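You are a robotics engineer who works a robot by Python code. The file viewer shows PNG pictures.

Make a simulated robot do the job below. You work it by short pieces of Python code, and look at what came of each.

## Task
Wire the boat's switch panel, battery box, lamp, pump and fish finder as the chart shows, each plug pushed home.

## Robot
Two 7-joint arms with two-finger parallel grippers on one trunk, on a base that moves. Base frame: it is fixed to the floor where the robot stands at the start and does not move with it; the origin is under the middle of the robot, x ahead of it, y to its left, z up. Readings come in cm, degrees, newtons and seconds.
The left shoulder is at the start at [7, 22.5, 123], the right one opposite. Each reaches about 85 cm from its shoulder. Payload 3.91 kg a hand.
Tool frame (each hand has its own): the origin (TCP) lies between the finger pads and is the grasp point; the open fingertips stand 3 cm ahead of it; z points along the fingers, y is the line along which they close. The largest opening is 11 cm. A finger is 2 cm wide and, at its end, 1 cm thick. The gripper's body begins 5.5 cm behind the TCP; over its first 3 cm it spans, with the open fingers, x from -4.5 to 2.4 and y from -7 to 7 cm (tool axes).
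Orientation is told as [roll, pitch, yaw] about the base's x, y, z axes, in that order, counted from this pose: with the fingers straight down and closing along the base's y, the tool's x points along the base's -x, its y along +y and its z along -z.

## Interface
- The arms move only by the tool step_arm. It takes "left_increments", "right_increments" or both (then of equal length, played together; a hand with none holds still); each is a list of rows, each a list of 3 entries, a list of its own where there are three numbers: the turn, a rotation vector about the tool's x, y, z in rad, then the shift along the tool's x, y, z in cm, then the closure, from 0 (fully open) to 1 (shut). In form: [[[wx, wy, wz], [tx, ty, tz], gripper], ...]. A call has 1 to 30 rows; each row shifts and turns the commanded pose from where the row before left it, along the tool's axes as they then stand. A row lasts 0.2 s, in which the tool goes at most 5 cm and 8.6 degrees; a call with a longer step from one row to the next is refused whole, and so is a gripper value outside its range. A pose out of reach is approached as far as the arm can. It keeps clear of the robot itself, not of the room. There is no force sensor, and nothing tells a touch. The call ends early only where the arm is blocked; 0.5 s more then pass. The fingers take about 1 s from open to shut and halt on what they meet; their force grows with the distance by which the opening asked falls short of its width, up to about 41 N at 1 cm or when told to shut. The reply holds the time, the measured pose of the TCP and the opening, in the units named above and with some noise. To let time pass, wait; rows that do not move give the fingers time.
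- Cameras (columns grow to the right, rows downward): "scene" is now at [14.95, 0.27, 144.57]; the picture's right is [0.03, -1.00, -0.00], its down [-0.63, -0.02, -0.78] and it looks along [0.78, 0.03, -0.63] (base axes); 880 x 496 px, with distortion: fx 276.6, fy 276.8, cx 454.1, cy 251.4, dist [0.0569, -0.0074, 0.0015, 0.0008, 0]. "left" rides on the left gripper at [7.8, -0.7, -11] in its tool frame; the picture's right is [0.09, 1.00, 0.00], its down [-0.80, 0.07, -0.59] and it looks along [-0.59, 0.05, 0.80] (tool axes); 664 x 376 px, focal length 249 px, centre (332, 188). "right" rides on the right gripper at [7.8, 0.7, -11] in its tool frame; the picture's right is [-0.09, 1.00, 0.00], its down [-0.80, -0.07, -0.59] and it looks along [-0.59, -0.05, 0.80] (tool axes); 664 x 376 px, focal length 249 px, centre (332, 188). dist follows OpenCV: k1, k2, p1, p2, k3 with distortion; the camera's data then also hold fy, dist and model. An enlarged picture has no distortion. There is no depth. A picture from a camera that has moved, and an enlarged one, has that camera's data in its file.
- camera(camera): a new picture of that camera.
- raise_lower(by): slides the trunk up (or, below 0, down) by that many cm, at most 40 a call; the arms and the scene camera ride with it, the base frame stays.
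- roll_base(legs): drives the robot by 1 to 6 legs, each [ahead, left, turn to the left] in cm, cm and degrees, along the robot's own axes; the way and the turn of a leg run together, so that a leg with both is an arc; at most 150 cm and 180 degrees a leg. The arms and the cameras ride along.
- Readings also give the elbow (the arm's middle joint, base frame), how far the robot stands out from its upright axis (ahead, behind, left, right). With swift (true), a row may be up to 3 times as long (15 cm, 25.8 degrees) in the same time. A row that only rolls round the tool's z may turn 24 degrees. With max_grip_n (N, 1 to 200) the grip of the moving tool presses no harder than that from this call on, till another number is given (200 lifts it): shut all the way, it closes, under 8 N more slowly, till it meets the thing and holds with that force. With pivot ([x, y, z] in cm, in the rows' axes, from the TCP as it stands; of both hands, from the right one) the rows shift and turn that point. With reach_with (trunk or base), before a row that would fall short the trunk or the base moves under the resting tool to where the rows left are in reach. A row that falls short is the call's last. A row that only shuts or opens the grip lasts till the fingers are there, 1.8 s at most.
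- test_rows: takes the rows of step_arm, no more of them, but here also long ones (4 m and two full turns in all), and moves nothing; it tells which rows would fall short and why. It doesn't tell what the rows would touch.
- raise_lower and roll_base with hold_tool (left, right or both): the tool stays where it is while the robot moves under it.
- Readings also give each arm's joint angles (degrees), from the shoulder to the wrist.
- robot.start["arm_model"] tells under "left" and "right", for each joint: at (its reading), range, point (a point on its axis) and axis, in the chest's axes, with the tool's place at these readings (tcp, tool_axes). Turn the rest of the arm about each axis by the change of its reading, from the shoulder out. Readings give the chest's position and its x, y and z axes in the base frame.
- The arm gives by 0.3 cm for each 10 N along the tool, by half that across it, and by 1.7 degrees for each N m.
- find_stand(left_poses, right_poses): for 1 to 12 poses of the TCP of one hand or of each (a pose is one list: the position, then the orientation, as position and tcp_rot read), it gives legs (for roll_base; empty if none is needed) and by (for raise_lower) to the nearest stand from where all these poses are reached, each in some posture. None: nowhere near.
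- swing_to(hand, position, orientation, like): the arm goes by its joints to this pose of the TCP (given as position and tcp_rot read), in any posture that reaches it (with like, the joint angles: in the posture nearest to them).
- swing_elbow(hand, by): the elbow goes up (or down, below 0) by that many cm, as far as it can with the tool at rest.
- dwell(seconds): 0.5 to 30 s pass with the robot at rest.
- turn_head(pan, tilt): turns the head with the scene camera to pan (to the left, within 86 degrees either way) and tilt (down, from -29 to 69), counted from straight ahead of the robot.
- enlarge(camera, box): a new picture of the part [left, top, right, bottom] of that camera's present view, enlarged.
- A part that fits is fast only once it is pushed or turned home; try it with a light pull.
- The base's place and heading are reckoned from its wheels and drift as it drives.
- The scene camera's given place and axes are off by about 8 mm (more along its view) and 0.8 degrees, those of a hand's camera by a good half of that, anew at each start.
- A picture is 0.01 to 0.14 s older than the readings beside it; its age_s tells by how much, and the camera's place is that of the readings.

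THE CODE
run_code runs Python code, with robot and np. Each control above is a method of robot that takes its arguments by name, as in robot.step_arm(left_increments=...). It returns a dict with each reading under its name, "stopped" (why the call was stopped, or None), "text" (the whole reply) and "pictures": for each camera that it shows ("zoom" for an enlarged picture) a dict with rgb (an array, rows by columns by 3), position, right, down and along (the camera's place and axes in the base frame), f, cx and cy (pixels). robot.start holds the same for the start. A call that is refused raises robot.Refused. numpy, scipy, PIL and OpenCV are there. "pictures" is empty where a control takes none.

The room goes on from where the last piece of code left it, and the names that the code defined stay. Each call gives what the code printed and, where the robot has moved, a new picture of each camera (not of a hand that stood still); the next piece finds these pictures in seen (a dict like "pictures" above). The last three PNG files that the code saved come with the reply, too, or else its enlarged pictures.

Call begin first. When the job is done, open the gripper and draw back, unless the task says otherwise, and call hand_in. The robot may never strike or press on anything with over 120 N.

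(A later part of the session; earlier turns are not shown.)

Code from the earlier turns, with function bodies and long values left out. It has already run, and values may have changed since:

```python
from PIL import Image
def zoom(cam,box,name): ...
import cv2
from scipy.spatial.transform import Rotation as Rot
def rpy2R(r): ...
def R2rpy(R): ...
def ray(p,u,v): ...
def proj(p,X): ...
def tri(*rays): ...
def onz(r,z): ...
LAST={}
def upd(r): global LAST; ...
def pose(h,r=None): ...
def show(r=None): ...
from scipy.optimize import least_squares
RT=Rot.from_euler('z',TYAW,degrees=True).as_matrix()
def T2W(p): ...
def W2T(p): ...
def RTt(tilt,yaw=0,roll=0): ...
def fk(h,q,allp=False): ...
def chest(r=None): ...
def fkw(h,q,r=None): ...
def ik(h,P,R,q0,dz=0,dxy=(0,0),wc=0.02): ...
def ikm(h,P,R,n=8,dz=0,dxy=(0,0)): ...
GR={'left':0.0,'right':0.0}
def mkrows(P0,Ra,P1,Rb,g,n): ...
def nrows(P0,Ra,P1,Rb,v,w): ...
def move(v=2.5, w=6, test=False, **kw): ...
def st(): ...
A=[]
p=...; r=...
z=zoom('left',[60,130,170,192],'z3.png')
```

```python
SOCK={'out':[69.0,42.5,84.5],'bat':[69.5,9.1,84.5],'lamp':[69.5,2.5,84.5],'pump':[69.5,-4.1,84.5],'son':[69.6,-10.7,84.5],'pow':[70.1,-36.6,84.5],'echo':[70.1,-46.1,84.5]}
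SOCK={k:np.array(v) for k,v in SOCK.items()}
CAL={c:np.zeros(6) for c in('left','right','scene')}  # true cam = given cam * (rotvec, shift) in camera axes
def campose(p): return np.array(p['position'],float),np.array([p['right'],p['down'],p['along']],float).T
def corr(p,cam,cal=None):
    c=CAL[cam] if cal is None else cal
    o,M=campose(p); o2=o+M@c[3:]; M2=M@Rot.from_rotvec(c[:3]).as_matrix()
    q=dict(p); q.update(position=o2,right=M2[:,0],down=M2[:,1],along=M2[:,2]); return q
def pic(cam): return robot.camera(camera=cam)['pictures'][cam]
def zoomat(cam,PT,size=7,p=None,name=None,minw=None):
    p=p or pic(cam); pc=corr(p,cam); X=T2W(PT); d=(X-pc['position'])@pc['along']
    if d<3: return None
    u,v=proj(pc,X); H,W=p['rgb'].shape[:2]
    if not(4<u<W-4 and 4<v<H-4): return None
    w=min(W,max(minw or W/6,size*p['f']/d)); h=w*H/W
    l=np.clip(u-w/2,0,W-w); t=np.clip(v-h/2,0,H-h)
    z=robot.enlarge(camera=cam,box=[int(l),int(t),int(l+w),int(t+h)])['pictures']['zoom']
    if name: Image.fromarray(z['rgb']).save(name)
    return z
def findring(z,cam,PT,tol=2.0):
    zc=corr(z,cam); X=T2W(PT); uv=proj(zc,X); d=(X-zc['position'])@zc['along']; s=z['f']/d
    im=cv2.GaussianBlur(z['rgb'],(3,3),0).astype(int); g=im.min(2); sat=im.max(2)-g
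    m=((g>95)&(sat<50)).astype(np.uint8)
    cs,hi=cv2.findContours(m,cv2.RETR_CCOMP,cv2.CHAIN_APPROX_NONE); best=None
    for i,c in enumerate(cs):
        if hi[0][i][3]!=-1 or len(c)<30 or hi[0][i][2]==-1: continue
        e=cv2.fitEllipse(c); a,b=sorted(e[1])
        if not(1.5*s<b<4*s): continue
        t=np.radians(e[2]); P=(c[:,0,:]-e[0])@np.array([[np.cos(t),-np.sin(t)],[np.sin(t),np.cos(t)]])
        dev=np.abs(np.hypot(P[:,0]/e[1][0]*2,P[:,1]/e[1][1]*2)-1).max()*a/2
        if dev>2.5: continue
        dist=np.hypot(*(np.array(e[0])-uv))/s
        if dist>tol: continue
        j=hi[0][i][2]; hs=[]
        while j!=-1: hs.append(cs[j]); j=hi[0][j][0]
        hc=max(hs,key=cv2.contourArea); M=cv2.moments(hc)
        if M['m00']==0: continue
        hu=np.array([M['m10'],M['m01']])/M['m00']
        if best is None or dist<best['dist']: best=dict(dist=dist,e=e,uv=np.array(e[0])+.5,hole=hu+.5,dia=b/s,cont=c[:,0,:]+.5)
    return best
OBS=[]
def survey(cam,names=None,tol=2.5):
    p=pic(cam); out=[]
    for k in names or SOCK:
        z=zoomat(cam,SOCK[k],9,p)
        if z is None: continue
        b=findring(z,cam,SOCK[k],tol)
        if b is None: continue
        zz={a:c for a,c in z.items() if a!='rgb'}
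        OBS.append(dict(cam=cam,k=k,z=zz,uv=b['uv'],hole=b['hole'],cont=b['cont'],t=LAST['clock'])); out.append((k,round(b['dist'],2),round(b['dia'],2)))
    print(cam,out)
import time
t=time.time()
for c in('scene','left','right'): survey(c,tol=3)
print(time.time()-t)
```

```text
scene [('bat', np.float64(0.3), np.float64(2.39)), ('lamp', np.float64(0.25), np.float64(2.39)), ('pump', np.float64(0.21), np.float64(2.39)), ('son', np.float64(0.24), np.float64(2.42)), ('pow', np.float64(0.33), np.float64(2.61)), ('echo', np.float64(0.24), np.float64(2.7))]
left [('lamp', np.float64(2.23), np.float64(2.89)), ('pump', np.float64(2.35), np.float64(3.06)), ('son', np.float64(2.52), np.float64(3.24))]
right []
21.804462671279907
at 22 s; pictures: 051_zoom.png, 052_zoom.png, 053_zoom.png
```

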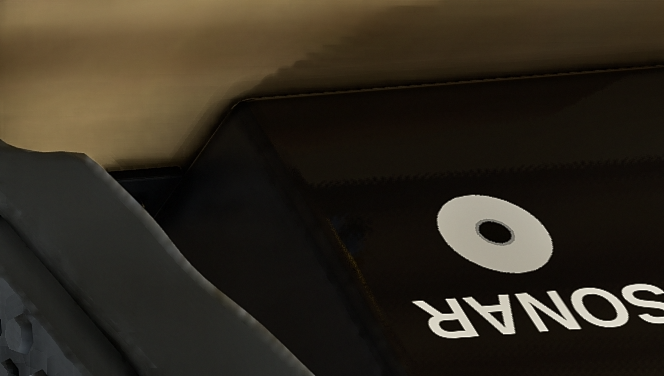

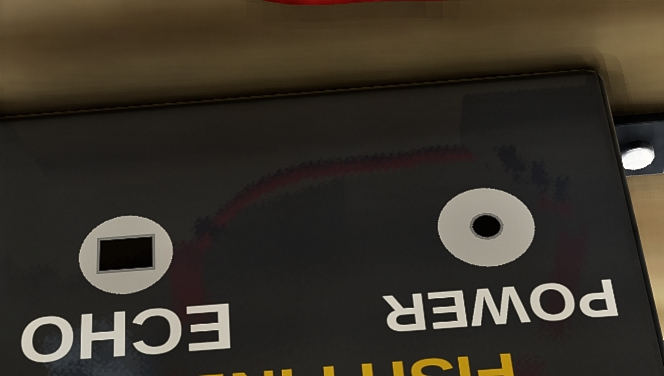

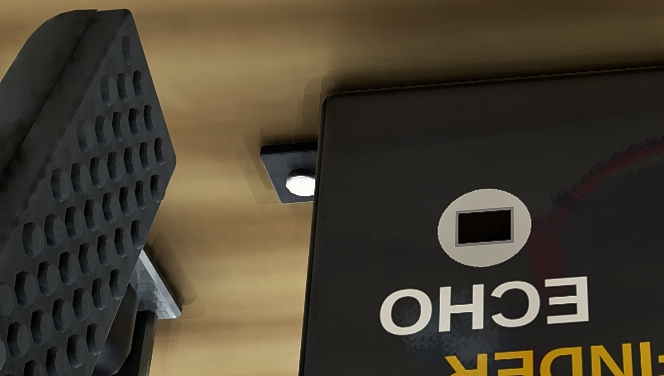

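```python
survey('right',['son','pow','echo'],tol=4.5)
for k in SOCK:
    rs=[ray(o['z'],*o['uv']) for o in OBS if o['k']==k]
    if len(rs)>1:
        X,e=tri(*rs); print(k,W2T(X),e)
```

```text
right [('son', np.float64(4.1), np.float64(2.97)), ('pow', np.float64(3.99), np.float64(2.5)), ('echo', np.float64(4.07), np.float64(2.46))]
lamp [68.36  2.59 86.77] [0.93 0.93]
pump [68.35 -3.91 86.79] [0.86 0.86]
son [67.69 -9.87 87.44] [0.91 0.83 0.26]
pow [ 65.15 -33.66  89.48] [0.11 0.11]
echo [ 64.26 -41.34  90.36] [0.32 0.32]
at 22 s; pictures: 055_zoom.png, 056_zoom.png, 057_zoom.png
```

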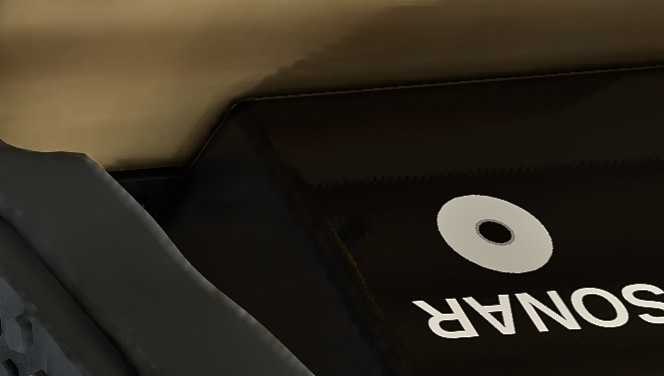

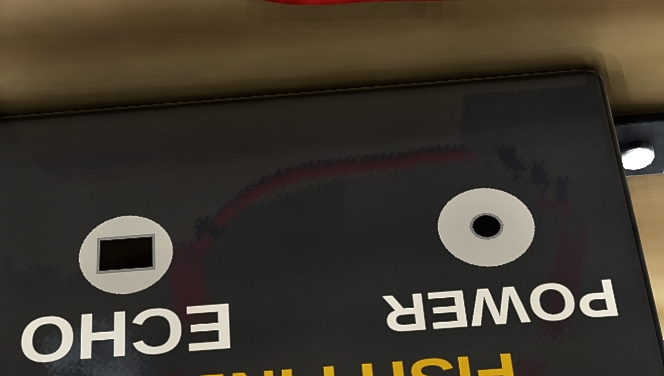

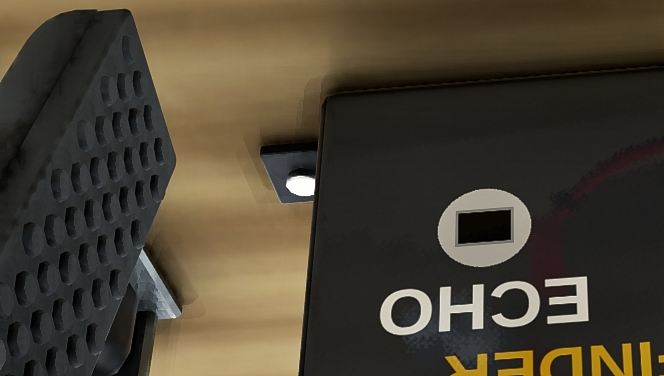

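```python
SOCK.update(out=np.array([66.5,39.5,88.]),bat=np.array([67,8.5,88.]),lamp=np.array([67,2.4,88.]),pump=np.array([67,-3.7,88.]),son=np.array([67,-9.8,88.]),pow=np.array([66.5,-34,88.]),echo=np.array([66.5,-42.3,88.]))
def quiet():
    pass
for L,Rr in ((([50,38,100],RTt(20,0)),([48,-20,100],RTt(20,0))),
             (([48,20,98],RTt(25,-25)),([50,-36,98],RTt(20,30))),
             (([48,28,100],RTt(20,30)),([48,-8,99],RTt(25,10))),
             (([50,6,98],RTt(25,0)),([48,-30,99],RTt(25,-25)))):
    move(left=L,right=Rr); upd(robot.dwell(seconds=0.5)); st()
    survey('left',tol=2.8); survey('right',tol=2.8)
Image.fromarray(pic('scene')['rgb']).save('z1.png')
```

```text
left T [50.16 37.94 99.75] rpy [ -0.1 -20.    0. ] gap 10.99 q [ 112.   75. -121.  107.  -62.   -8.  119.] elb [ 16.  51. 131.]
right T [ 47.97 -19.74  99.87] rpy [ -0.1 -19.8   0.1] gap 10.97 q [ 78.  54. -81. 116. -83. -24. 150.] elb [ 26. -45. 124.]
chest [13.11, -9.71, 127.81] base [12.59, -9.69, 9.0] t 25.1
left [('out', np.float64(2.65), np.float64(2.2)), ('bat', np.float64(2.3), np.float64(2.69)), ('lamp', np.float64(2.24), np.float64(2.85))]
right [('bat', np.float64(0.41), np.float64(2.65)), ('son', np.float64(0.62), np.float64(2.29))]
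OFF right [ 0.2  -0.32  0.24] 0.7778439638729556
left T [47.76 20.04 97.96] rpy [  0.4 -24.9 -25.3] gap 10.99 q [ 104.   61. -118.  120.  -51.  -15.  118.] elb [ 22.  48. 131.]
right T [ 50.18 -36.33  98.22] rpy [  0.3 -20.1  29.2] gap 10.97 q [ 76.  77. -83. 103. -64.  -2.  84.] elb [ 15. -51. 126.]
chest [13.13, -9.97, 127.97] base [12.59, -9.69, 9.0] t 28.4
left [('bat', np.float64(2.01), np.float64(2.27)), ('lamp', np.float64(1.81), np.float64(2.3)), ('pump', np.float64(1.62), np.float64(2.34)), ('son', np.float64(1.46), np.float64(2.37)), ('echo', np.float64(1.79), np.float64(2.55))]
right [('out', np.float64(1.05), np.float64(2.64)), ('pow', np.float64(0.42), np.float64(2.16))]
OFF left [0.23 0.32 0.09] 0.5168159515447469
OFF right [-0.28  0.29 -0.26] 0.4727063238952597
left T [ 48.23  28.3  100.1 ] rpy [ -0.2 -19.6  29.8] gap 10.99 q [ 89.  60. -94. 113. -83. -22. 173.] elb [ 24.  47. 127.]
right T [47.73 -7.74 98.75] rpy [ -0.5 -25.   10.4] gap 10.97 q [ 87.  35. -95. 114. -75. -28. 157.] elb [ 33. -38. 126.]
chest [13.14, -9.65, 127.83] base [12.59, -9.69, 9.0] t 32.3
left [('out', np.float64(2.04), np.float64(2.16)), ('bat', np.float64(2.33), np.float64(3.08))]
right [('out', np.float64(0.01), np.float64(2.6)), ('bat', np.float64(1.07), np.float64(2.26)), ('lamp', np.float64(1.13), np.float64(2.21)), ('pump', np.float64(1.18), np.float64(2.17)), ('son', np.float64(1.24), np.float64(2.19)), ('pow', np.float64(2.49), np.float64(2.53)), ('echo', np.float64(2.26), np.float64(1.63))]
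OFF left [-0.12 -0.19  0.24] 0.5173188460055289
left T [49.89  5.78 98.24] rpy [  0.2 -25.    0.4] gap 10.99 q [  92.   26. -100.  106.  -76.  -26.  169.] elb [ 34.  34. 128.]
right T [ 48.04 -30.06  98.91] rpy [ -0.  -25.  -24.9] gap 10.97 q [  92.   65. -100.  118.  -77.  -28.  166.] elb [ 22. -49. 128.]
chest [13.09, -9.96, 127.32] base [12.59, -9.69, 9.0] t 35.9
left [('out', np.float64(1.55), np.float64(2.6)), ('bat', np.float64(1.31), np.float64(2.22)), ('lamp', np.float64(1.2), np.float64(2.23)), ('pump', np.float64(1.1), np.float64(2.3))]
right [('son', np.float64(0.37), np.float64(3.11)), ('pow', np.float64(1.63), np.float64(2.19)), ('echo', np.float64(1.64), np.float64(2.17))]
at 36 s; pictures: scene, right, left, z1.png
```

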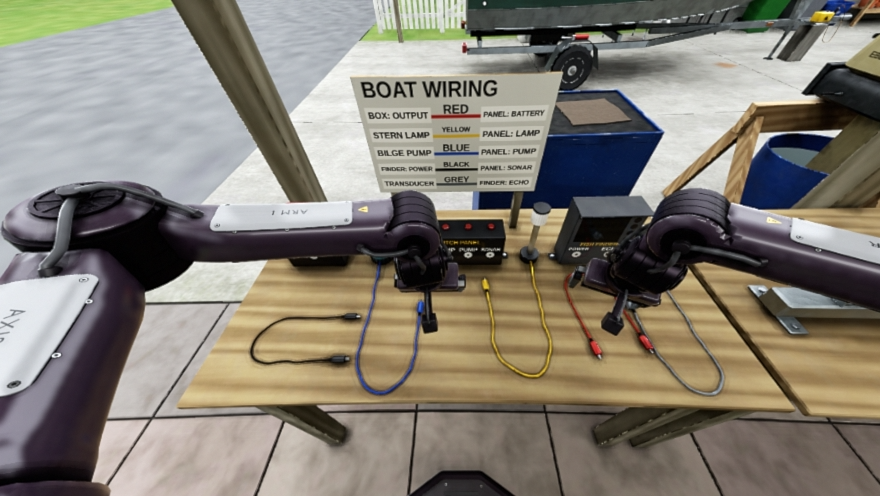

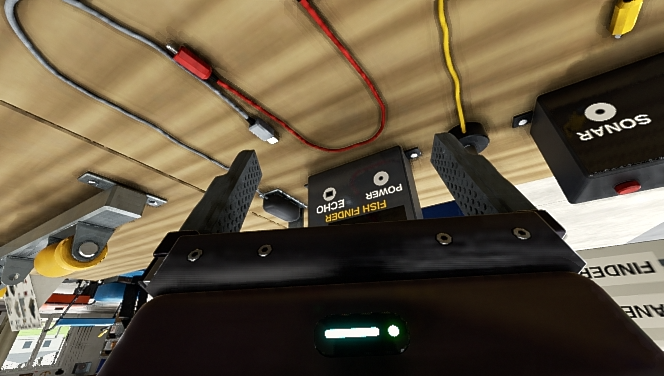

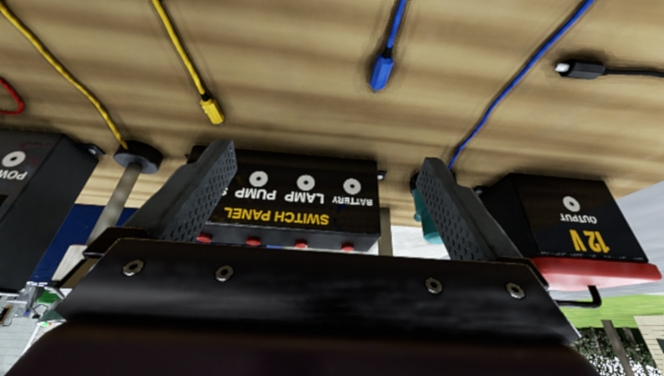

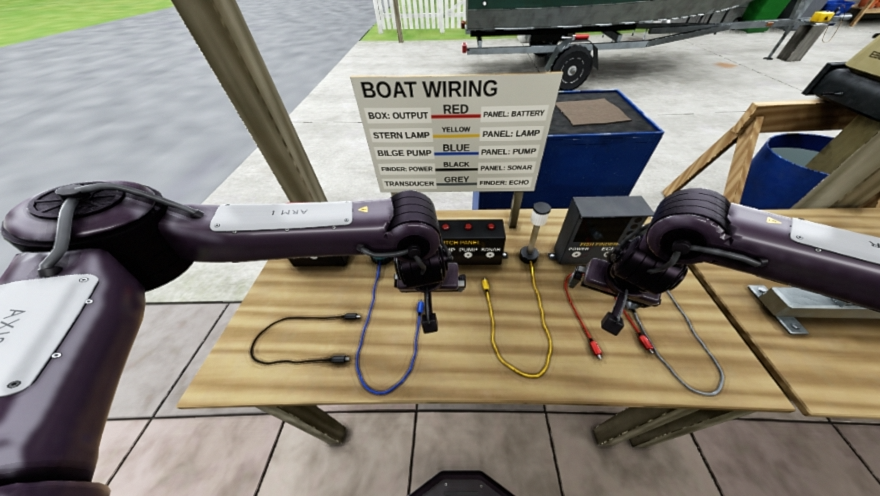

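```python
def ba(obs,verbose=True,cams=('left','right','scene')):
    ks=sorted({o['k'] for o in obs})
    def unpack(x): return {k:x[3*i:3*i+3] for i,k in enumerate(ks)},{c:x[3*len(ks)+6*i:3*len(ks)+6*i+6] for i,c in enumerate(cams)}
    def res(x,raw=False):
        P,C=unpack(x); r=[]
        for o in obs:
            zc=corr(o['z'],o['cam'],C[o['cam']]); X=T2W(P[o['k']]); d=np.linalg.norm(X-zc['position']); dd=(X-zc['position'])@zc['along']
            e=(proj(zc,X)-o['uv'])/zc['f']*dd
            r.append(e if raw else e/(0.03+0.002*d))
        if raw: return np.array(r)
        for c in cams: r.append(C[c]/np.r_[[0.012]*3,[0.6]*3])
        return np.concatenate(r)
    x0=np.r_[np.concatenate([SOCK[k] for k in ks]),np.concatenate([CAL[c] for c in cams])]
    s=least_squares(res,x0,loss='soft_l1'); P,C=unpack(s.x); e=res(s.x,True)
    if verbose:
        for o,ee in zip(obs,e): print(o['cam'],o['k'],o['t'],ee)
    sd=np.sqrt(np.diag(np.linalg.inv(s.jac.T@s.jac))); Ps,Cs=unpack(sd)
    for k in ks: print(k,P[k],Ps[k])
    for c in cams: print(c,np.degrees(C[c][:3]),C[c][3:],'sd',np.degrees(Cs[c][:3]),Cs[c][3:])
    print('rms',np.sqrt((e**2).mean()))
    return P,C
P,C=ba(OBS)
```

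```text
scene bat 21.8 [-0.01 -0.05]
scene lamp 21.8 [ 0.02 -0.  ]
scene pump 21.8 [ 0.03 -0.  ]
scene son 21.8 [0.02 0.  ]
scene pow 21.8 [-0.21 -0.05]
scene echo 21.8 [0.06 0.08]
left lamp 21.8 [-0.   -0.04]
left pump 21.8 [ 0.   -0.02]
left son 21.8 [ 0.03 -0.01]
right son 21.8 [0.08 0.04]
right pow 21.8 [0.06 0.05]
right echo 21.8 [0.03 0.09]
left out 25.1 [0.01 0.07]
left bat 25.1 [0.14 0.13]
left lamp 25.1 [0.04 0.11]
right bat 25.1 [ 0.05 -0.12]
right son 25.1 [ 0.14 -0.11]
left bat 28.4 [-0.07 -0.  ]
left lamp 28.4 [-0.08 -0.02]
left pump 28.4 [-0.05 -0.01]
left son 28.4 [ 0.01 -0.01]
left echo 28.4 [-0.12  0.08]
right out 28.4 [-0.29 -0.12]
right pow 28.4 [-0.08 -0.04]
left out 32.3 [-0.05 -0.15]
left bat 32.3 [-0.03 -0.04]
right out 32.3 [0.16 0.03]
right bat 32.3 [-0.01  0.03]
right lamp 32.3 [-0.    0.02]
right pump 32.3 [-0.03  0.04]
right son 32.3 [-0.06  0.06]
right pow 32.3 [-0.11  0.05]
right echo 32.3 [ 2.35 -1.78]
left out 35.9 [0.05 0.03]
left bat 35.9 [ 0.   -0.01]
left lamp 35.9 [ 0.03 -0.02]
left pump 35.9 [ 0.08 -0.  ]
right son 35.9 [-0.1   0.02]
right pow 35.9 [ 0.04 -0.1 ]
right echo 35.9 [-0.18  0.04]
bat [68.78  9.88 87.64] [0.18 0.18 0.45]
echo [ 68.5  -42.55  87.79] [0.31 0.2  0.5 ]
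lamp [68.7   3.46 87.65] [0.18 0.19 0.45]
out [68.41 42.2  87.9 ] [0.24 0.21 0.5 ]
pow [ 69.03 -33.8   87.39] [0.23 0.19 0.48]
pump [68.71 -2.94 87.65] [0.2  0.19 0.46]
son [68.71 -9.31 87.65] [0.17 0.18 0.45]
left [-0.21  0.03 -0.36] [ 0.02 -0.23  0.41] sd [0.34 0.24 0.14] [0.21 0.42 0.29]
right [0.11 0.82 0.36] [-1.26  0.6   0.03] sd [0.37 0.32 0.15] [0.28 0.44 0.26]
scene [ 0.96 -0.71  0.51] [-0.18 -0.34  0.26] sd [0.54 0.4  0.29] [0.57 0.7  0.47]
rms 0.33828041032109396
at 36 s; pictures: none, as the robot has not moved
```

```python
OBS=[o for o in OBS if not(o['cam']=='right' and o['k']=='echo' and o['t']==32.3)]
P,C=ba(OBS,False); SOCK.update(P); CAL.update(C)
for i in range(5):
    r=upd(robot.dwell(seconds=0.5)); p=pic('left'); print(r['left_position'],r['left_tcp_rot'],p['position'],p['along']*100,r['left_joint angles'],r['chest position'],r['robot x, y, heading'])
def grip(n=None,f=None,**kw):
    for h,g in kw.items(): GR[h]=g
    ex={} if f is None else dict(max_grip_n=f)
    r=upd(robot.step_arm(**{h+'_increments':[[[0,0,0],[0,0,0],float(g)]]*(n or 2) for h,g in kw.items()},**ex))
    print('gap',r['left_finger_gap'],r['right_finger_gap']); return r
grip(left=0.87,right=0.87)
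zl=zoom('left',[249,125,415,219],'z1.png'); zr=zoom('right',[249,125,415,219],'z2.png')
```

```text
bat [68.9  10.08 87.4 ] [0.17 0.17 0.45]
echo [ 68.92 -42.51  87.4 ] [0.26 0.19 0.5 ]
lamp [68.85  3.66 87.42] [0.16 0.18 0.45]
out [68.59 42.44 87.54] [0.26 0.21 0.51]
pow [ 68.8  -33.69  87.47] [0.19 0.17 0.47]
pump [68.88 -2.76 87.41] [0.19 0.18 0.45]
son [68.87 -9.12 87.43] [0.16 0.17 0.45]
left [ 0.09  0.08 -0.46] [ 0.17 -0.19  0.68] sd [0.33 0.23 0.13] [0.21 0.41 0.3 ]
right [0.06 0.3  0.18] [-0.81  0.49 -0.12] sd [0.35 0.28 0.14] [0.27 0.42 0.25]
scene [ 0.93 -0.84  0.48] [-0.17 -0.34  0.28] sd [0.53 0.4  0.27] [0.57 0.7  0.46]
rms 0.056339480149770596
[60.96, 3.82, 98.24] [0.2, -25.0, 9.4] [ 49.66   1.17 104.88] [ 85.59  19.67 -47.82] [91.7, 25.7, -100.3, 106.0, -75.9, -26.1, 169.2] [13.09, -9.96, 127.32] [12.59, -9.69, 9.0]
[60.96, 3.82, 98.24] [0.2, -25.0, 9.4] [ 49.66   1.17 104.88] [ 85.59  19.68 -47.82] [91.7, 25.7, -100.3, 106.0, -75.9, -26.1, 169.2] [13.09, -9.96, 127.32] [12.59, -9.69, 9.0]
[60.96, 3.82, 98.24] [0.2, -25.0, 9.4] [ 49.66   1.17 104.88] [ 85.59  19.68 -47.82] [91.7, 25.7, -100.3, 106.0, -75.9, -26.1, 169.2] [13.09, -9.96, 127.32] [12.59, -9.69, 9.0]
[60.96, 3.82, 98.24] [0.2, -25.0, 9.4] [ 49.66   1.17 104.88] [ 85.59  19.67 -47.82] [91.7, 25.7, -100.3, 106.0, -75.9, -26.1, 169.2] [13.09, -9.96, 127.32] [12.59, -9.69, 9.0]
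[60.96, 3.82, 98.24] [0.2, -25.0, 9.4] [ 49.66   1.17 104.88] [ 85.59  19.67 -47.81] [91.7, 25.7, -100.3, 106.0, -75.9, -26.1, 169.2] [13.09, -9.96, 127.32] [12.59, -9.69, 9.0]
gap 1.41 1.41
at 41 s; pictures: scene, right, left, z1.png, z2.png
```

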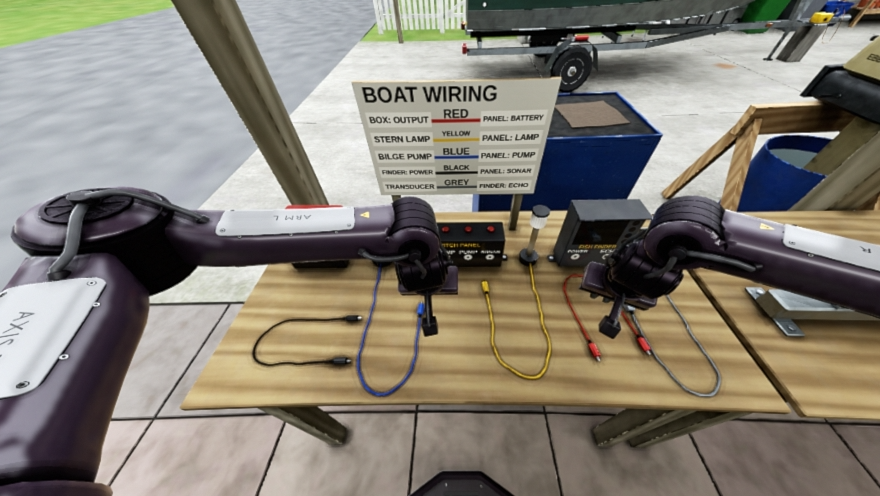

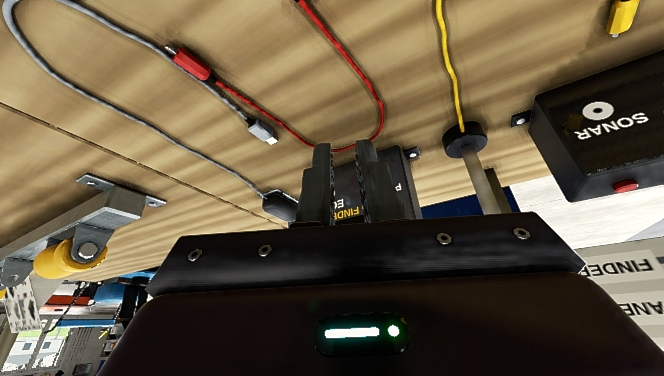

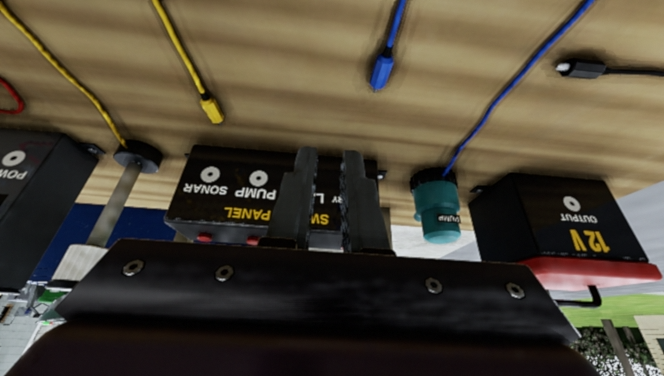

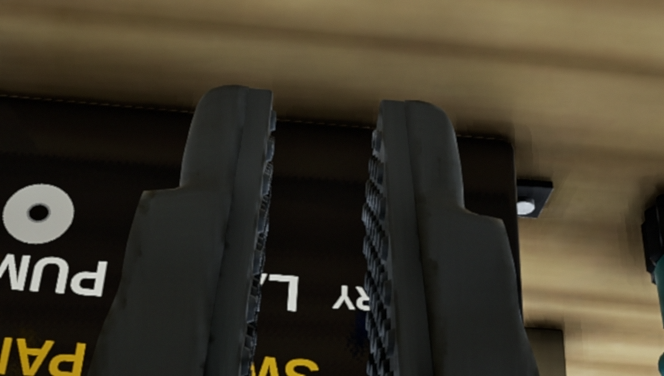

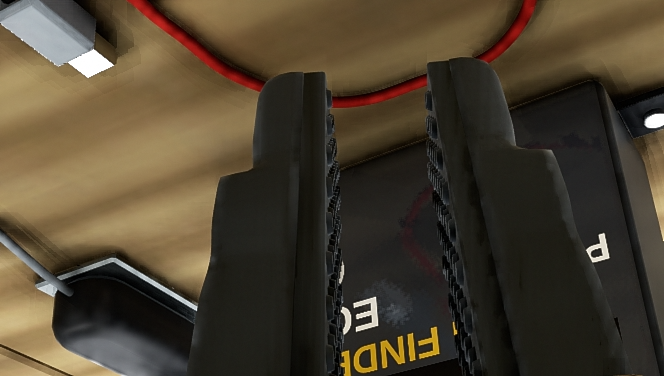

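```python
st()
def nudge(h,d,n=1,rot=None,**kw):
    P,R=pose(h); dd=R.T@(RT@np.array(d,float))/n
    return upd(robot.step_arm(**{h+'_increments':[[[0,0,0],dd.tolist(),GR[h]]]*n},**kw))
P0=W2T(pose('left')[0]); acc=np.zeros(3)
for d in ([0,0,0],[0,0,0],[.1,0,0],[.1,0,0],[-.1,0,0],[-.1,0,0],[0,.1,0],[0,.1,0],[0,-.1,0],[0,-.1,0],[0,0,.1],[0,0,.1],[0,0,-.1],[0,0,-.1],[1,0,0],[-1,0,0]):
    r=nudge('left',d); acc+=d; print(acc,W2T(pose('left')[0])-P0,r['left_tcp_rot'],r['chest position'],W2T(pose('right')[0]),r['clock'])
```

```text
left T [49.91  5.8  98.23] rpy [  0.2 -25.3   0.5] gap 1.41 q [  90.   26. -101.  106.  -75.  -28.  168.] elb [ 35.  34. 128.]
right T [ 47.92 -30.01  98.91] rpy [  0.4 -25.  -25.2] gap 1.41 q [  91.   65. -100.  118.  -75.  -29.  166.] elb [ 22. -49. 128.]
chest [13.08, -9.91, 128.28] base [12.59, -9.69, 9.0] t 40.6
[0. 0. 0.] [0. 0. 0.] [0.2, -25.3, 9.5] [13.08, -9.91, 128.28] [ 47.93 -30.01  98.91] 40.9
[0. 0. 0.] [0. 0. 0.] [0.2, -25.3, 9.5] [13.08, -9.91, 128.28] [ 47.92 -30.01  98.9 ] 41.2
[0.1 0.  0. ] [ 0.18  0.12 -0.18] [0.2, -25.2, 9.5] [13.08, -9.9, 128.28] [ 47.92 -30.    98.91] 41.8
[0.2 0.  0. ] [ 0.37 -0.04 -0.21] [0.2, -25.3, 9.5] [13.08, -9.9, 128.28] [ 47.92 -30.    98.91] 42.4
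[0.1 0.  0. ] [ 0.23 -0.06 -0.08] [0.2, -25.2, 9.5] [13.08, -9.91, 128.28] [ 47.91 -30.02  98.9 ] 42.7
[0. 0. 0.] [ 0.05 -0.07 -0.29] [0.2, -25.3, 9.4] [13.08, -9.91, 128.28] [ 47.92 -30.01  98.9 ] 43.2
[0.  0.1 0. ] [ 0.11 -0.08 -0.11] [0.2, -25.2, 9.5] [13.08, -9.91, 128.28] [ 47.92 -30.01  98.9 ] 43.8
[0.  0.2 0. ] [ 0.12 -0.07 -0.1 ] [0.2, -25.3, 9.5] [13.08, -9.91, 128.28] [ 47.92 -30.01  98.91] 44.1
[0.  0.1 0. ] [ 0.12 -0.07 -0.1 ] [0.2, -25.3, 9.5] [13.08, -9.91, 128.28] [ 47.92 -30.01  98.9 ] 44.4
[0. 0. 0.] [-0.03 -0.16 -0.11] [0.2, -25.2, 9.5] [13.08, -9.92, 128.28] [ 47.92 -30.02  98.9 ] 45.0
[0.  0.  0.1] [-0.03 -0.16 -0.1 ] [0.2, -25.3, 9.5] [13.08, -9.91, 128.28] [ 47.92 -30.01  98.91] 45.2
[0.  0.  0.2] [ 0.13 -0.07  0.  ] [0.2, -25.3, 9.5] [13.08, -9.91, 128.28] [ 47.92 -30.01  98.91] 45.7
[0.  0.  0.1] [ 0.03 -0.15 -0.05] [0.2, -25.3, 9.5] [13.08, -9.91, 128.28] [ 47.92 -30.01  98.9 ] 46.1
[0. 0. 0.] [-0.03 -0.16 -0.23] [0.2, -25.2, 9.5] [13.08, -9.92, 128.28] [ 47.91 -30.02  98.9 ] 46.6
[1. 0. 0.] [ 1.05 -0.19 -0.08] [0.2, -25.2, 9.4] [13.13, -9.91, 127.41] [ 47.94 -30.01  98.93] 47.3
[0. 0. 0.] [-0.05 -0.11 -0.1 ] [0.1, -25.3, 9.5] [13.08, -10.02, 127.24] [ 47.94 -29.99  98.96] 47.9
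at 48 s; pictures: scene
```

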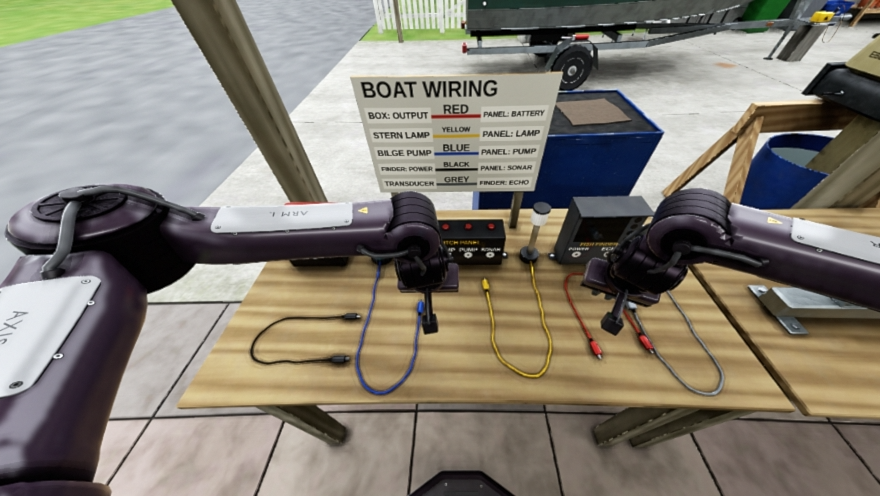

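```python
def tooloff(h):
    pass
acc=np.zeros(3); ref=None
for d in ([0,0,0],[0,.05,0],[0,.05,0],[0,.05,0],[0,-.05,0],[0,-.05,0],[0,-.05,0],[0,0,.05],[0,0,.05],[0,0,.05],[0,0,-.05],[0,0,-.05],[0,0,-.05],[0,1,0],[0,-1,0]):
    r=nudge('left',d); r=upd(robot.dwell(seconds=0.5)); acc+=d
    z=robot.enlarge(camera='left',box=[200,145,311,208])['pictures']['zoom']; b=findring(z,'left',SOCK['pump'])
    Pf=W2T(fkw('left',r['left_joint angles'])[0]); cur=np.r_[W2T(pose('left')[0]),W2T(z['position']),Pf]
    if ref is None: ref=cur; z0=corr(z,'left')
    o,dd=ray(z0,*b['uv']); o=W2T(o); dd=RT.T@dd; X=o+dd*(68.8-o[0])/dd[0]
    if not acc.any() and d==[0,0,0]: X0=X
    print(acc,'seen',(X0-X)[1:].round(3),'read/cam/fk',cur-ref)
Image.fromarray(z['rgb']).save('z1.png')
```

```text
[0. 0. 0.] seen [0. 0.] read/cam/fk [0. 0. 0. 0. 0. 0. 0. 0. 0.]
[0.   0.05 0.  ] seen [0.14 0.11] read/cam/fk [ 0.16  0.    0.03  0.01  0.08  0.11  0.08  0.13 -0.01]
[0.  0.1 0. ] seen [0.24 0.04] read/cam/fk [ 0.14  0.25 -0.01  0.19  0.12 -0.04  0.14  0.24 -0.06]
[0.   0.15 0.  ] seen [0.25 0.04] read/cam/fk [ 0.14  0.26 -0.01  0.19  0.12 -0.03  0.13  0.24 -0.07]
[0.  0.1 0. ] seen [0.25 0.04] read/cam/fk [ 0.14  0.26 -0.01  0.19  0.12 -0.03  0.13  0.24 -0.07]
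[0.   0.05 0.  ] seen [ 0.1  -0.04] read/cam/fk [ 0.12 -0.08 -0.1   0.05 -0.01 -0.02  0.05  0.1  -0.18]
[0. 0. 0.] seen [ 0.08 -0.02] read/cam/fk [-0.08  0.07 -0.08  0.02 -0.05  0.14  0.01  0.04 -0.06]
[0.   0.   0.05] seen [ 0.09 -0.02] read/cam/fk [-0.07  0.08 -0.08  0.03 -0.05  0.13  0.06  0.14 -0.07]
[0.  0.  0.1] seen [-0.01  0.03] read/cam/fk [ 0.15  0.04  0.03 -0.03 -0.11  0.09  0.07  0.01 -0.01]
[0.   0.   0.15] seen [0.   0.07] read/cam/fk [ 0.17  0.03  0.06 -0.01 -0.1   0.13  0.08  0.01 -0.01]
[0.  0.  0.1] seen [0.   0.07] read/cam/fk [ 0.17  0.03  0.06 -0.01 -0.1   0.12  0.08  0.01 -0.01]
[0.   0.   0.05] seen [0.   0.06] read/cam/fk [ 0.17  0.03  0.06 -0.01 -0.1   0.12  0.08  0.01 -0.01]
[0. 0. 0.] seen [ 0.01 -0.  ] read/cam/fk [ 0.18  0.04 -0.01  0.01 -0.1   0.05  0.06  0.04 -0.14]
[0. 1. 0.] seen [ 1.06 -0.02] read/cam/fk [ 0.13  0.95 -0.13  0.07  0.92 -0.05  0.22  1.14  0.06]
[0. 0. 0.] seen [-0.01 -0.08] read/cam/fk [ 0.05 -0.09  0.    0.04 -0.19 -0.05  0.15  0.04 -0.04]
at 62 s; pictures: scene, z1.png
```

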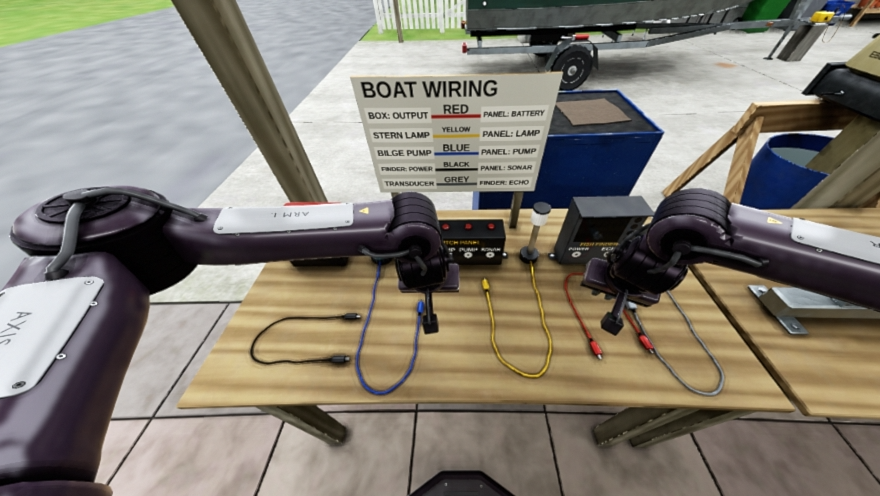

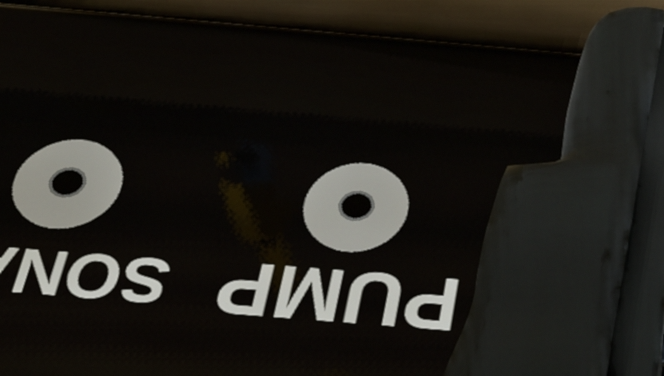

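```python
CMD={h:pose(h) for h in('left','right')}
def sync(*hs):
    for h in hs or('left','right'): CMD[h]=pose(h)
def move(v=2.5,w=6,test=False,quiet=False,**kw):
    extra={k:kw.pop(k) for k in list(kw) if k not in('left','right')}
    tg={}
    for h,(P,R) in kw.items():
        P0,Ra=CMD[h]; tg[h]=(P0,Ra,P0 if P is None else T2W(P),Ra if R is None else R)
    n=max(nrows(*t,v,w) for t in tg.values())
    rows={h:mkrows(*t,GR[h],n) for h,t in tg.items()}
    if test:
        m=min(n,30); print(robot.test_rows(**{h+'_increments':mkrows(*t,GR[h],m) for h,t in tg.items()})['text']); return
    for i in range(0,n,30):
        r=upd(robot.step_arm(**{h+'_increments':rw[i:i+30] for h,rw in rows.items()},**extra))
        if r['stopped']:
            print(r['text']); sync(*tg); raise RuntimeError('stopped')
    for h,t in tg.items():
        CMD[h]=(t[2],t[3]); P,R=pose(h); e=np.linalg.norm(P-t[2]); a=np.degrees(Rot.from_matrix(R.T@t[3]).magnitude())
        if (e>0.35 or a>1) and not quiet:
            print('OFF',h,W2T(P)-W2T(t[2]),a)
            if e>1.0 or a>3: print(r['text']); raise RuntimeError('off')
    return r
def cT(h): return W2T(CMD[h][0])
def rel(h,d,**kw): return move(**{h:(cT(h)+np.array(d,float),None)},**kw)
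def rayT(z,cam,u,v):
    o,d=ray(corr(z,cam),u,v); return W2T(o),RT.T@d
def projT(z,cam,P): return proj(corr(z,cam),T2W(P))
grip(left=0,right=0)
pl=pic('left'); print(onz(rayT(pl,'left',381,73),83.7),onz(rayT(pl,'left',211,111),83.7))
move(left=([50,10,95],RTt(5,0)),right=([50,-12,95],RTt(20,50)))
st()
zl=zoomat('left',[53,9.5,83.7],8,name='z1.png'); zr=zoomat('right',[53,9.5,83.7],8,name='z2.png')
```

```text
gap 11.03 11.0
[53.41 10.05 83.7 ] [60.48 -7.49 83.7 ]
OFF right [-0.29 -0.29  0.07] 0.32126121305479155
left T [50.13 10.02 94.75] rpy [-0.4 -5.2  0. ] gap 11.03 q [  89.   28. -102.   93.  -75.   -6.  154.] elb [ 34.  35. 127.]
right T [ 49.71 -12.29  95.07] rpy [ -0.1 -19.7  50.1] gap 11.0 q [  86.   46. -101.  106.  -58.   -9.   97.] elb [ 29. -43. 127.]
chest [13.09, -9.99, 128.11] base [12.59, -9.69, 9.0] t 67.1
at 67 s; pictures: scene, right, left, z1.png, z2.png
```

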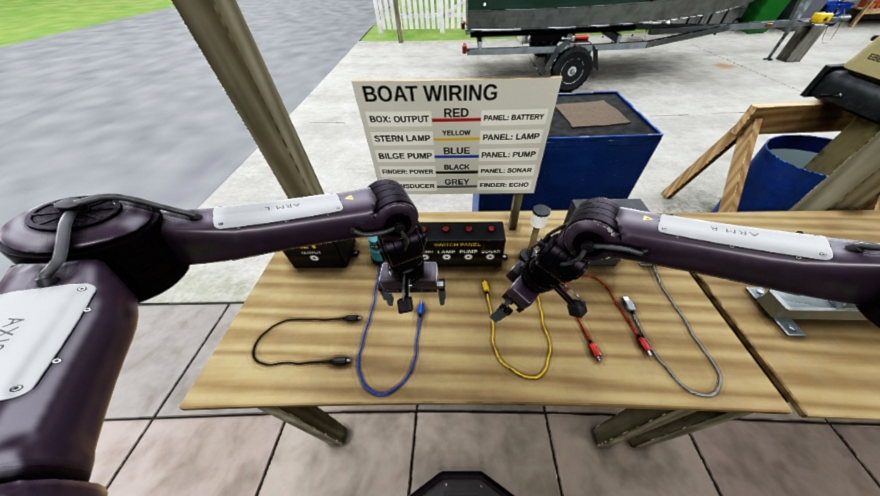

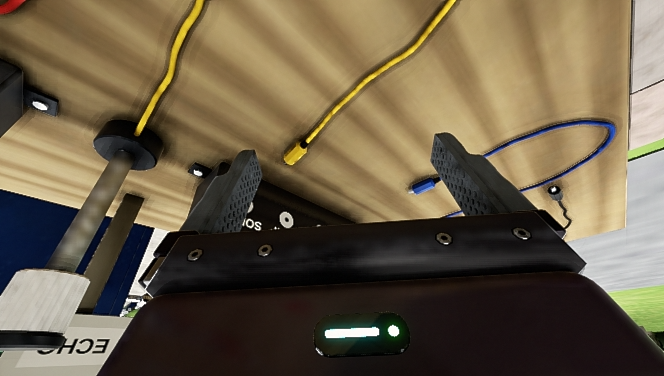

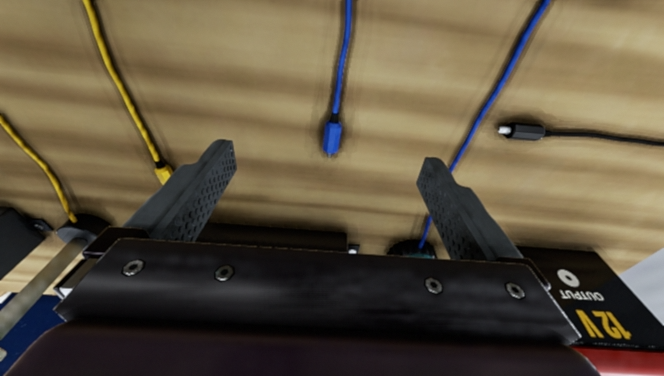

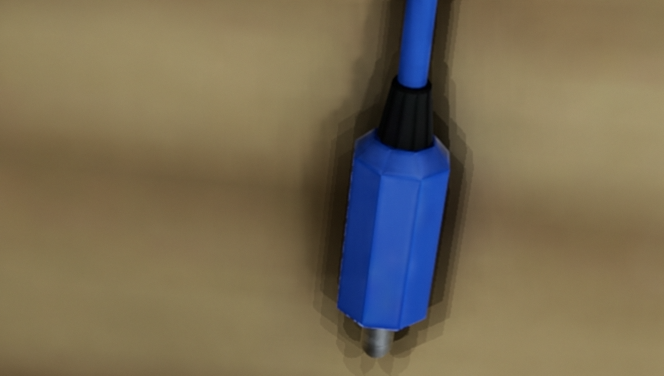

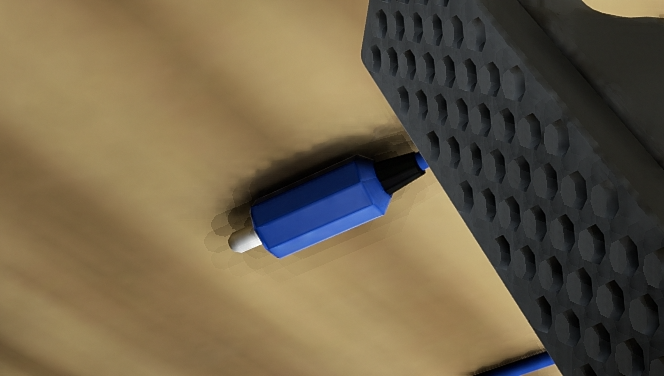

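```python
a,e=tri(rayT(zl,'left',376,351),rayT(zr,'right',230,244)); print('tip',a,e)
b,e=tri(rayT(zl,'left',414,82),rayT(zr,'right',421,163)); print('boot end',b,e,np.linalg.norm(a-b))
for nm,u1,u2 in (('front top R',(398,330),(280,258)),('front top L',(364,327),(270,252)),('rear top R',(418,181),(384,213)),('rear top L',(381,173),(372,205))):
    print(nm,tri(rayT(zl,'left',*u1),rayT(zr,'right',*u2)))
zc=corr(zl,'left'); d=(T2W((a+b)/2)-zc['position'])@zc['along']; print('px/cm',zc['f']/d, 'width',96/(zc['f']/d))
s1=zoom('scene',[360,240,470,330],'z1.png')
s2=zoom('scene',[480,250,600,340],'z2.png')
```

```text
tip [56.19 10.4  83.23] [0. 0.]
boot end [51.3  10.54 83.28] [0.03 0.03] 4.898587014110989
front top R (array([55.18, 10.69, 84.02]), array([0.02, 0.02]))
front top L (array([55.15, 10.14, 84.09]), array([0.01, 0.01]))
rear top R (array([52.51, 10.74, 84.01]), array([0.03, 0.03]))
rear top L (array([52.49, 10.17, 84.  ]), array([0.02, 0.02]))
px/cm 62.96223935659116 width 1.5247234053461332
at 67 s; pictures: z1.png, z2.png
```

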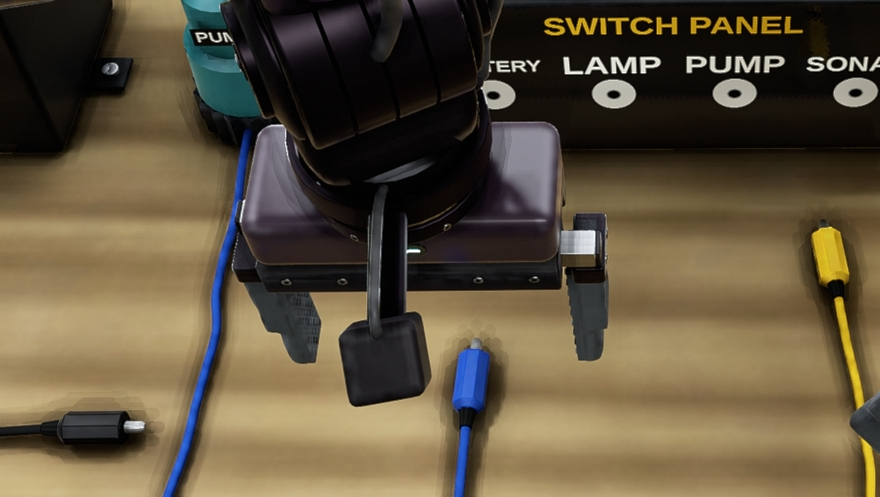

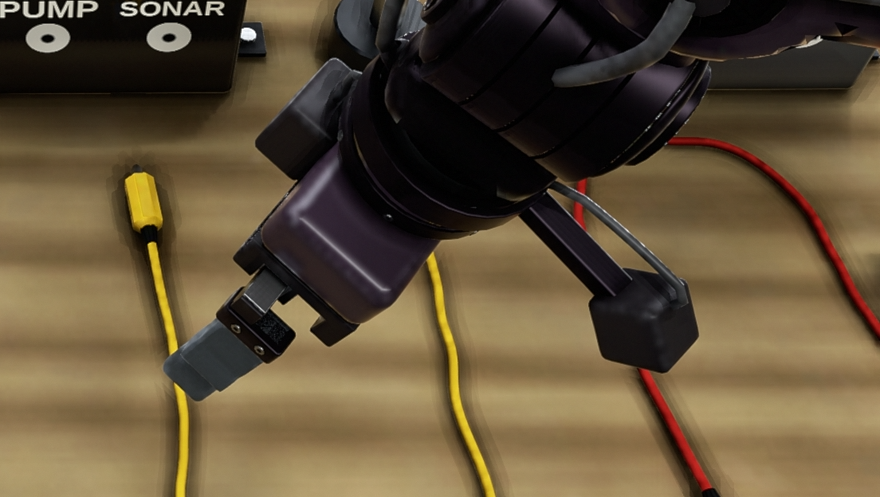

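```python
ZP=83.25
def plugpose(z,cam,tip,boot,zz=None):
    zz=zz or ZP
    a=onz(rayT(z,cam,*tip),zz); b=onz(rayT(z,cam,*boot),zz); ax=(a-b)/np.linalg.norm(a-b)
    F=(a+b)/2+ax*1.5; yaw=np.degrees(np.arctan2(ax[1],ax[0])); print('F',F,'yaw',round(yaw,1),'len',round(np.linalg.norm(a-b),2)); return F,yaw
def grasp_tcp(F,yaw,tilt=30,back=2.4,below=0.55):
    a=np.array([np.cos(np.radians(yaw)),np.sin(np.radians(yaw)),0]); C=np.array(F)-back*a-np.array([0,0,below])
    R=RTt(tilt,yaw); return C-RT.T@R@np.array([1.,0,3]),R
F,yw=plugpose(s2,'scene',(137,165),(150,243))
P,R=grasp_tcp(F,yw); print(P)
move(left=([52,16,95],RTt(30,-70)))
GR['right']=0.68
move(right=(P+[0,0,5],R)); st()
zr=zoomat('right',F-[1,0,0],9,name='z1.png'); zl=zoomat('left',F+[-1,0,3],16,name='z2.png')
```

```text
F [62.63 -7.43 83.25] yaw 3.9 len 4.9
[59.6  -7.63 85.8 ]
OFF right [-0.25 -0.37  0.12] 0.23581474565610144
left T [52.17 16.13 95.04] rpy [  0.  -30.  -70.4] gap 11.03 q [  92.   54. -111.  100.  -43.   10.   67.] elb [ 26.  46. 128.]
right T [59.35 -8.   90.92] rpy [  0.  -29.9   4.1] gap 3.52 q [ 78.  28. -98.  86. -55. -33. 136.] elb [ 34. -35. 122.]
chest [13.17, -9.71, 127.8] base [12.59, -9.69, 9.0] t 73.5
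at 73 s; pictures: scene, right, left, z1.png, z2.png
```

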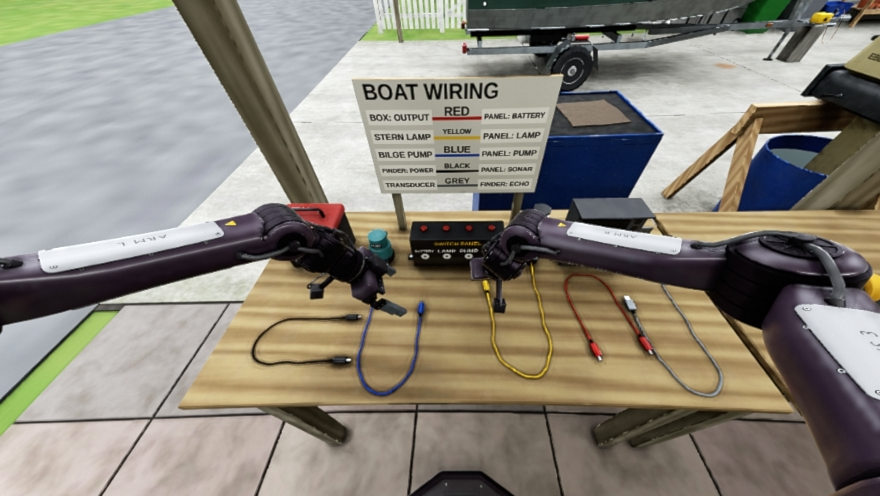

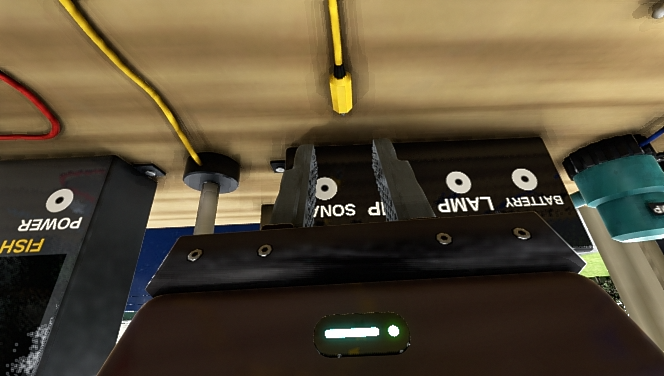

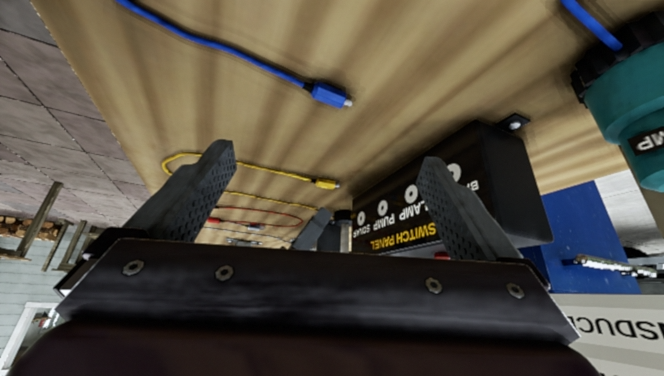

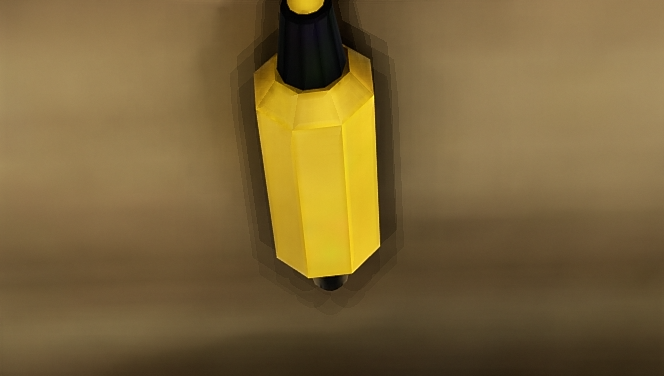

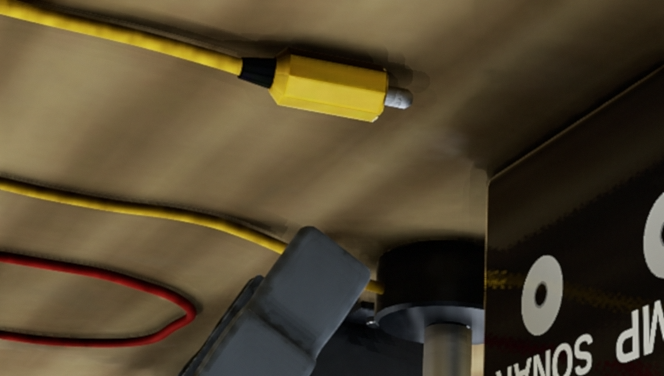

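```python
CMD['right']=(CMD['right'][0]+RT@np.array([-.27,-.33,.1]),CMD['right'][1])
survey('left',['lamp','pump','son'],tol=1.2); survey('right',['bat','lamp','son','pow'],tol=1.2)
P_,C_=ba(OBS,False); SOCK.update(P_); CAL.update(C_)
def view(cam,PT,size=8,name=None,p=None):
    z=zoomat(cam,PT,size,p=p)
    if z is None: print('not in view',cam); return None
    z=corr(z,cam); H,W=z['rgb'].shape[:2]
    if cam!='scene': z.update(rgb=z['rgb'][::-1,::-1].copy(),right=-z['right'],down=-z['down'],cx=W-z['cx'],cy=H-z['cy'])
    z['cam']=cam
    if name: Image.fromarray(z['rgb']).save(name)
    return z
def rv(z,u,v):
    o,d=ray(z,u,v); return W2T(o),RT.T@d
def pv(z,P): return proj(z,T2W(P))
def toolpt(h,p):
    P,R=CMD[h]; return W2T(P+R@np.array(p,float))
def totool(h,PT):
    P,R=CMD[h]; return R.T@(T2W(PT)-P)
print('tip',tri(rayT(zr,'right',331,277),rayT(zl,'left',412,99)))
print('boot',tri(rayT(zr,'right',306,5),rayT(zl,'left',241,69)))
vr=view('right',toolpt('right',[1,1.7,3]),5,'z1.png'); vl=view('left',toolpt('right',[0,1.7,2]),8,'z2.png')
print(pv(vr,toolpt('right',[1,1.76,3])),pv(vr,toolpt('right',[1,-1.76,3])),pv(vl,toolpt('right',[1,1.76,3])),pv(vl,toolpt('right',[-1,1.76,3])))
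```

```text
left [('lamp', np.float64(0.11), np.float64(2.32)), ('pump', np.float64(0.09), np.float64(2.32)), ('son', np.float64(0.09), np.float64(2.29))]
right [('bat', np.float64(0.06), np.float64(2.59)), ('lamp', np.float64(0.08), np.float64(2.46)), ('pow', np.float64(0.09), np.float64(2.78))]
bat [68.95 10.05 87.39] [0.12 0.15 0.4 ]
echo [ 68.94 -42.56  87.41] [0.23 0.17 0.45]
lamp [68.92  3.61 87.41] [0.11 0.16 0.39]
out [68.68 42.41 87.51] [0.22 0.19 0.44]
pow [ 68.82 -33.74  87.5 ] [0.14 0.16 0.42]
pump [68.93 -2.8  87.42] [0.14 0.16 0.4 ]
son [68.91 -9.16 87.43] [0.12 0.15 0.4 ]
left [ 0.12  0.03 -0.49] [ 0.16 -0.17  0.75] sd [0.31 0.21 0.12] [0.2  0.38 0.23]
right [0.01 0.2  0.19] [-0.79  0.48 -0.14] sd [0.22 0.21 0.14] [0.22 0.4  0.2 ]
scene [ 0.95 -0.82  0.5 ] [-0.17 -0.34  0.27] sd [0.53 0.4  0.27] [0.57 0.7  0.45]
rms 0.053907280299705804
tip (array([63.66, -7.4 , 83.08]), array([0.04, 0.04]))
boot (array([58.78, -7.9 , 83.17]), array([0.02, 0.02]))
[321.81 185.99] [664.83 158.64] [337.07 240.96] [274.41 192.14]
at 73 s; pictures: z1.png, z2.png
```

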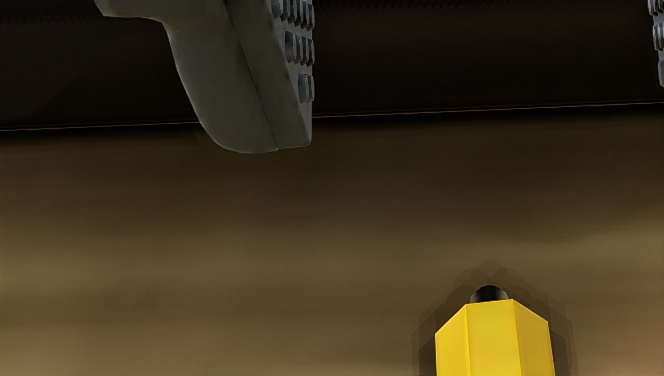

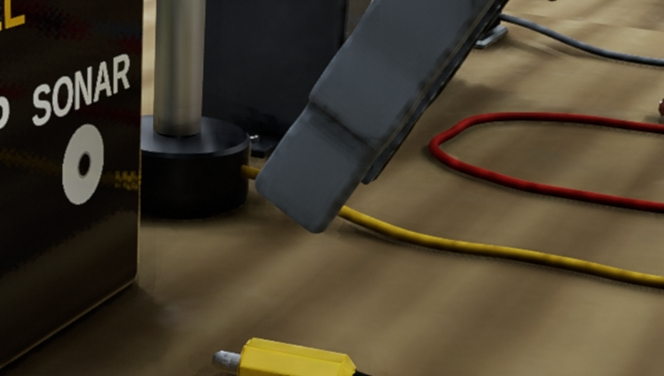

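```python
X,e=tri(rv(vr,245,153),rv(vl,320,235)); print(X,e,totool('right',X))
o,d=rv(vl,252,184); Xf=o+d*((X[1]+0.1-o[1])/d[1]); print(Xf,totool('right',Xf))
vr2=view('right',toolpt('right',[1,0,3]),7,'z1.png')
print(pv(vr2,toolpt('right',[1,1.86,3])),pv(vr2,toolpt('right',[1,-1.86,3])))
va=view('left',toolpt('right',[0,3,-4]),30,'z2.png')
vs=view('scene',[72,42,92],36,'z3.png')
```

```text
[60.01 -5.39 88.14] [0.02 0.02] [0.64 2.52 2.81]
[61.87 -5.29 89.16] [-1.48  2.49  2.86]
[152.29 198.49] [505.26 170.35]
at 73 s; pictures: z1.png, z2.png, z3.png
```

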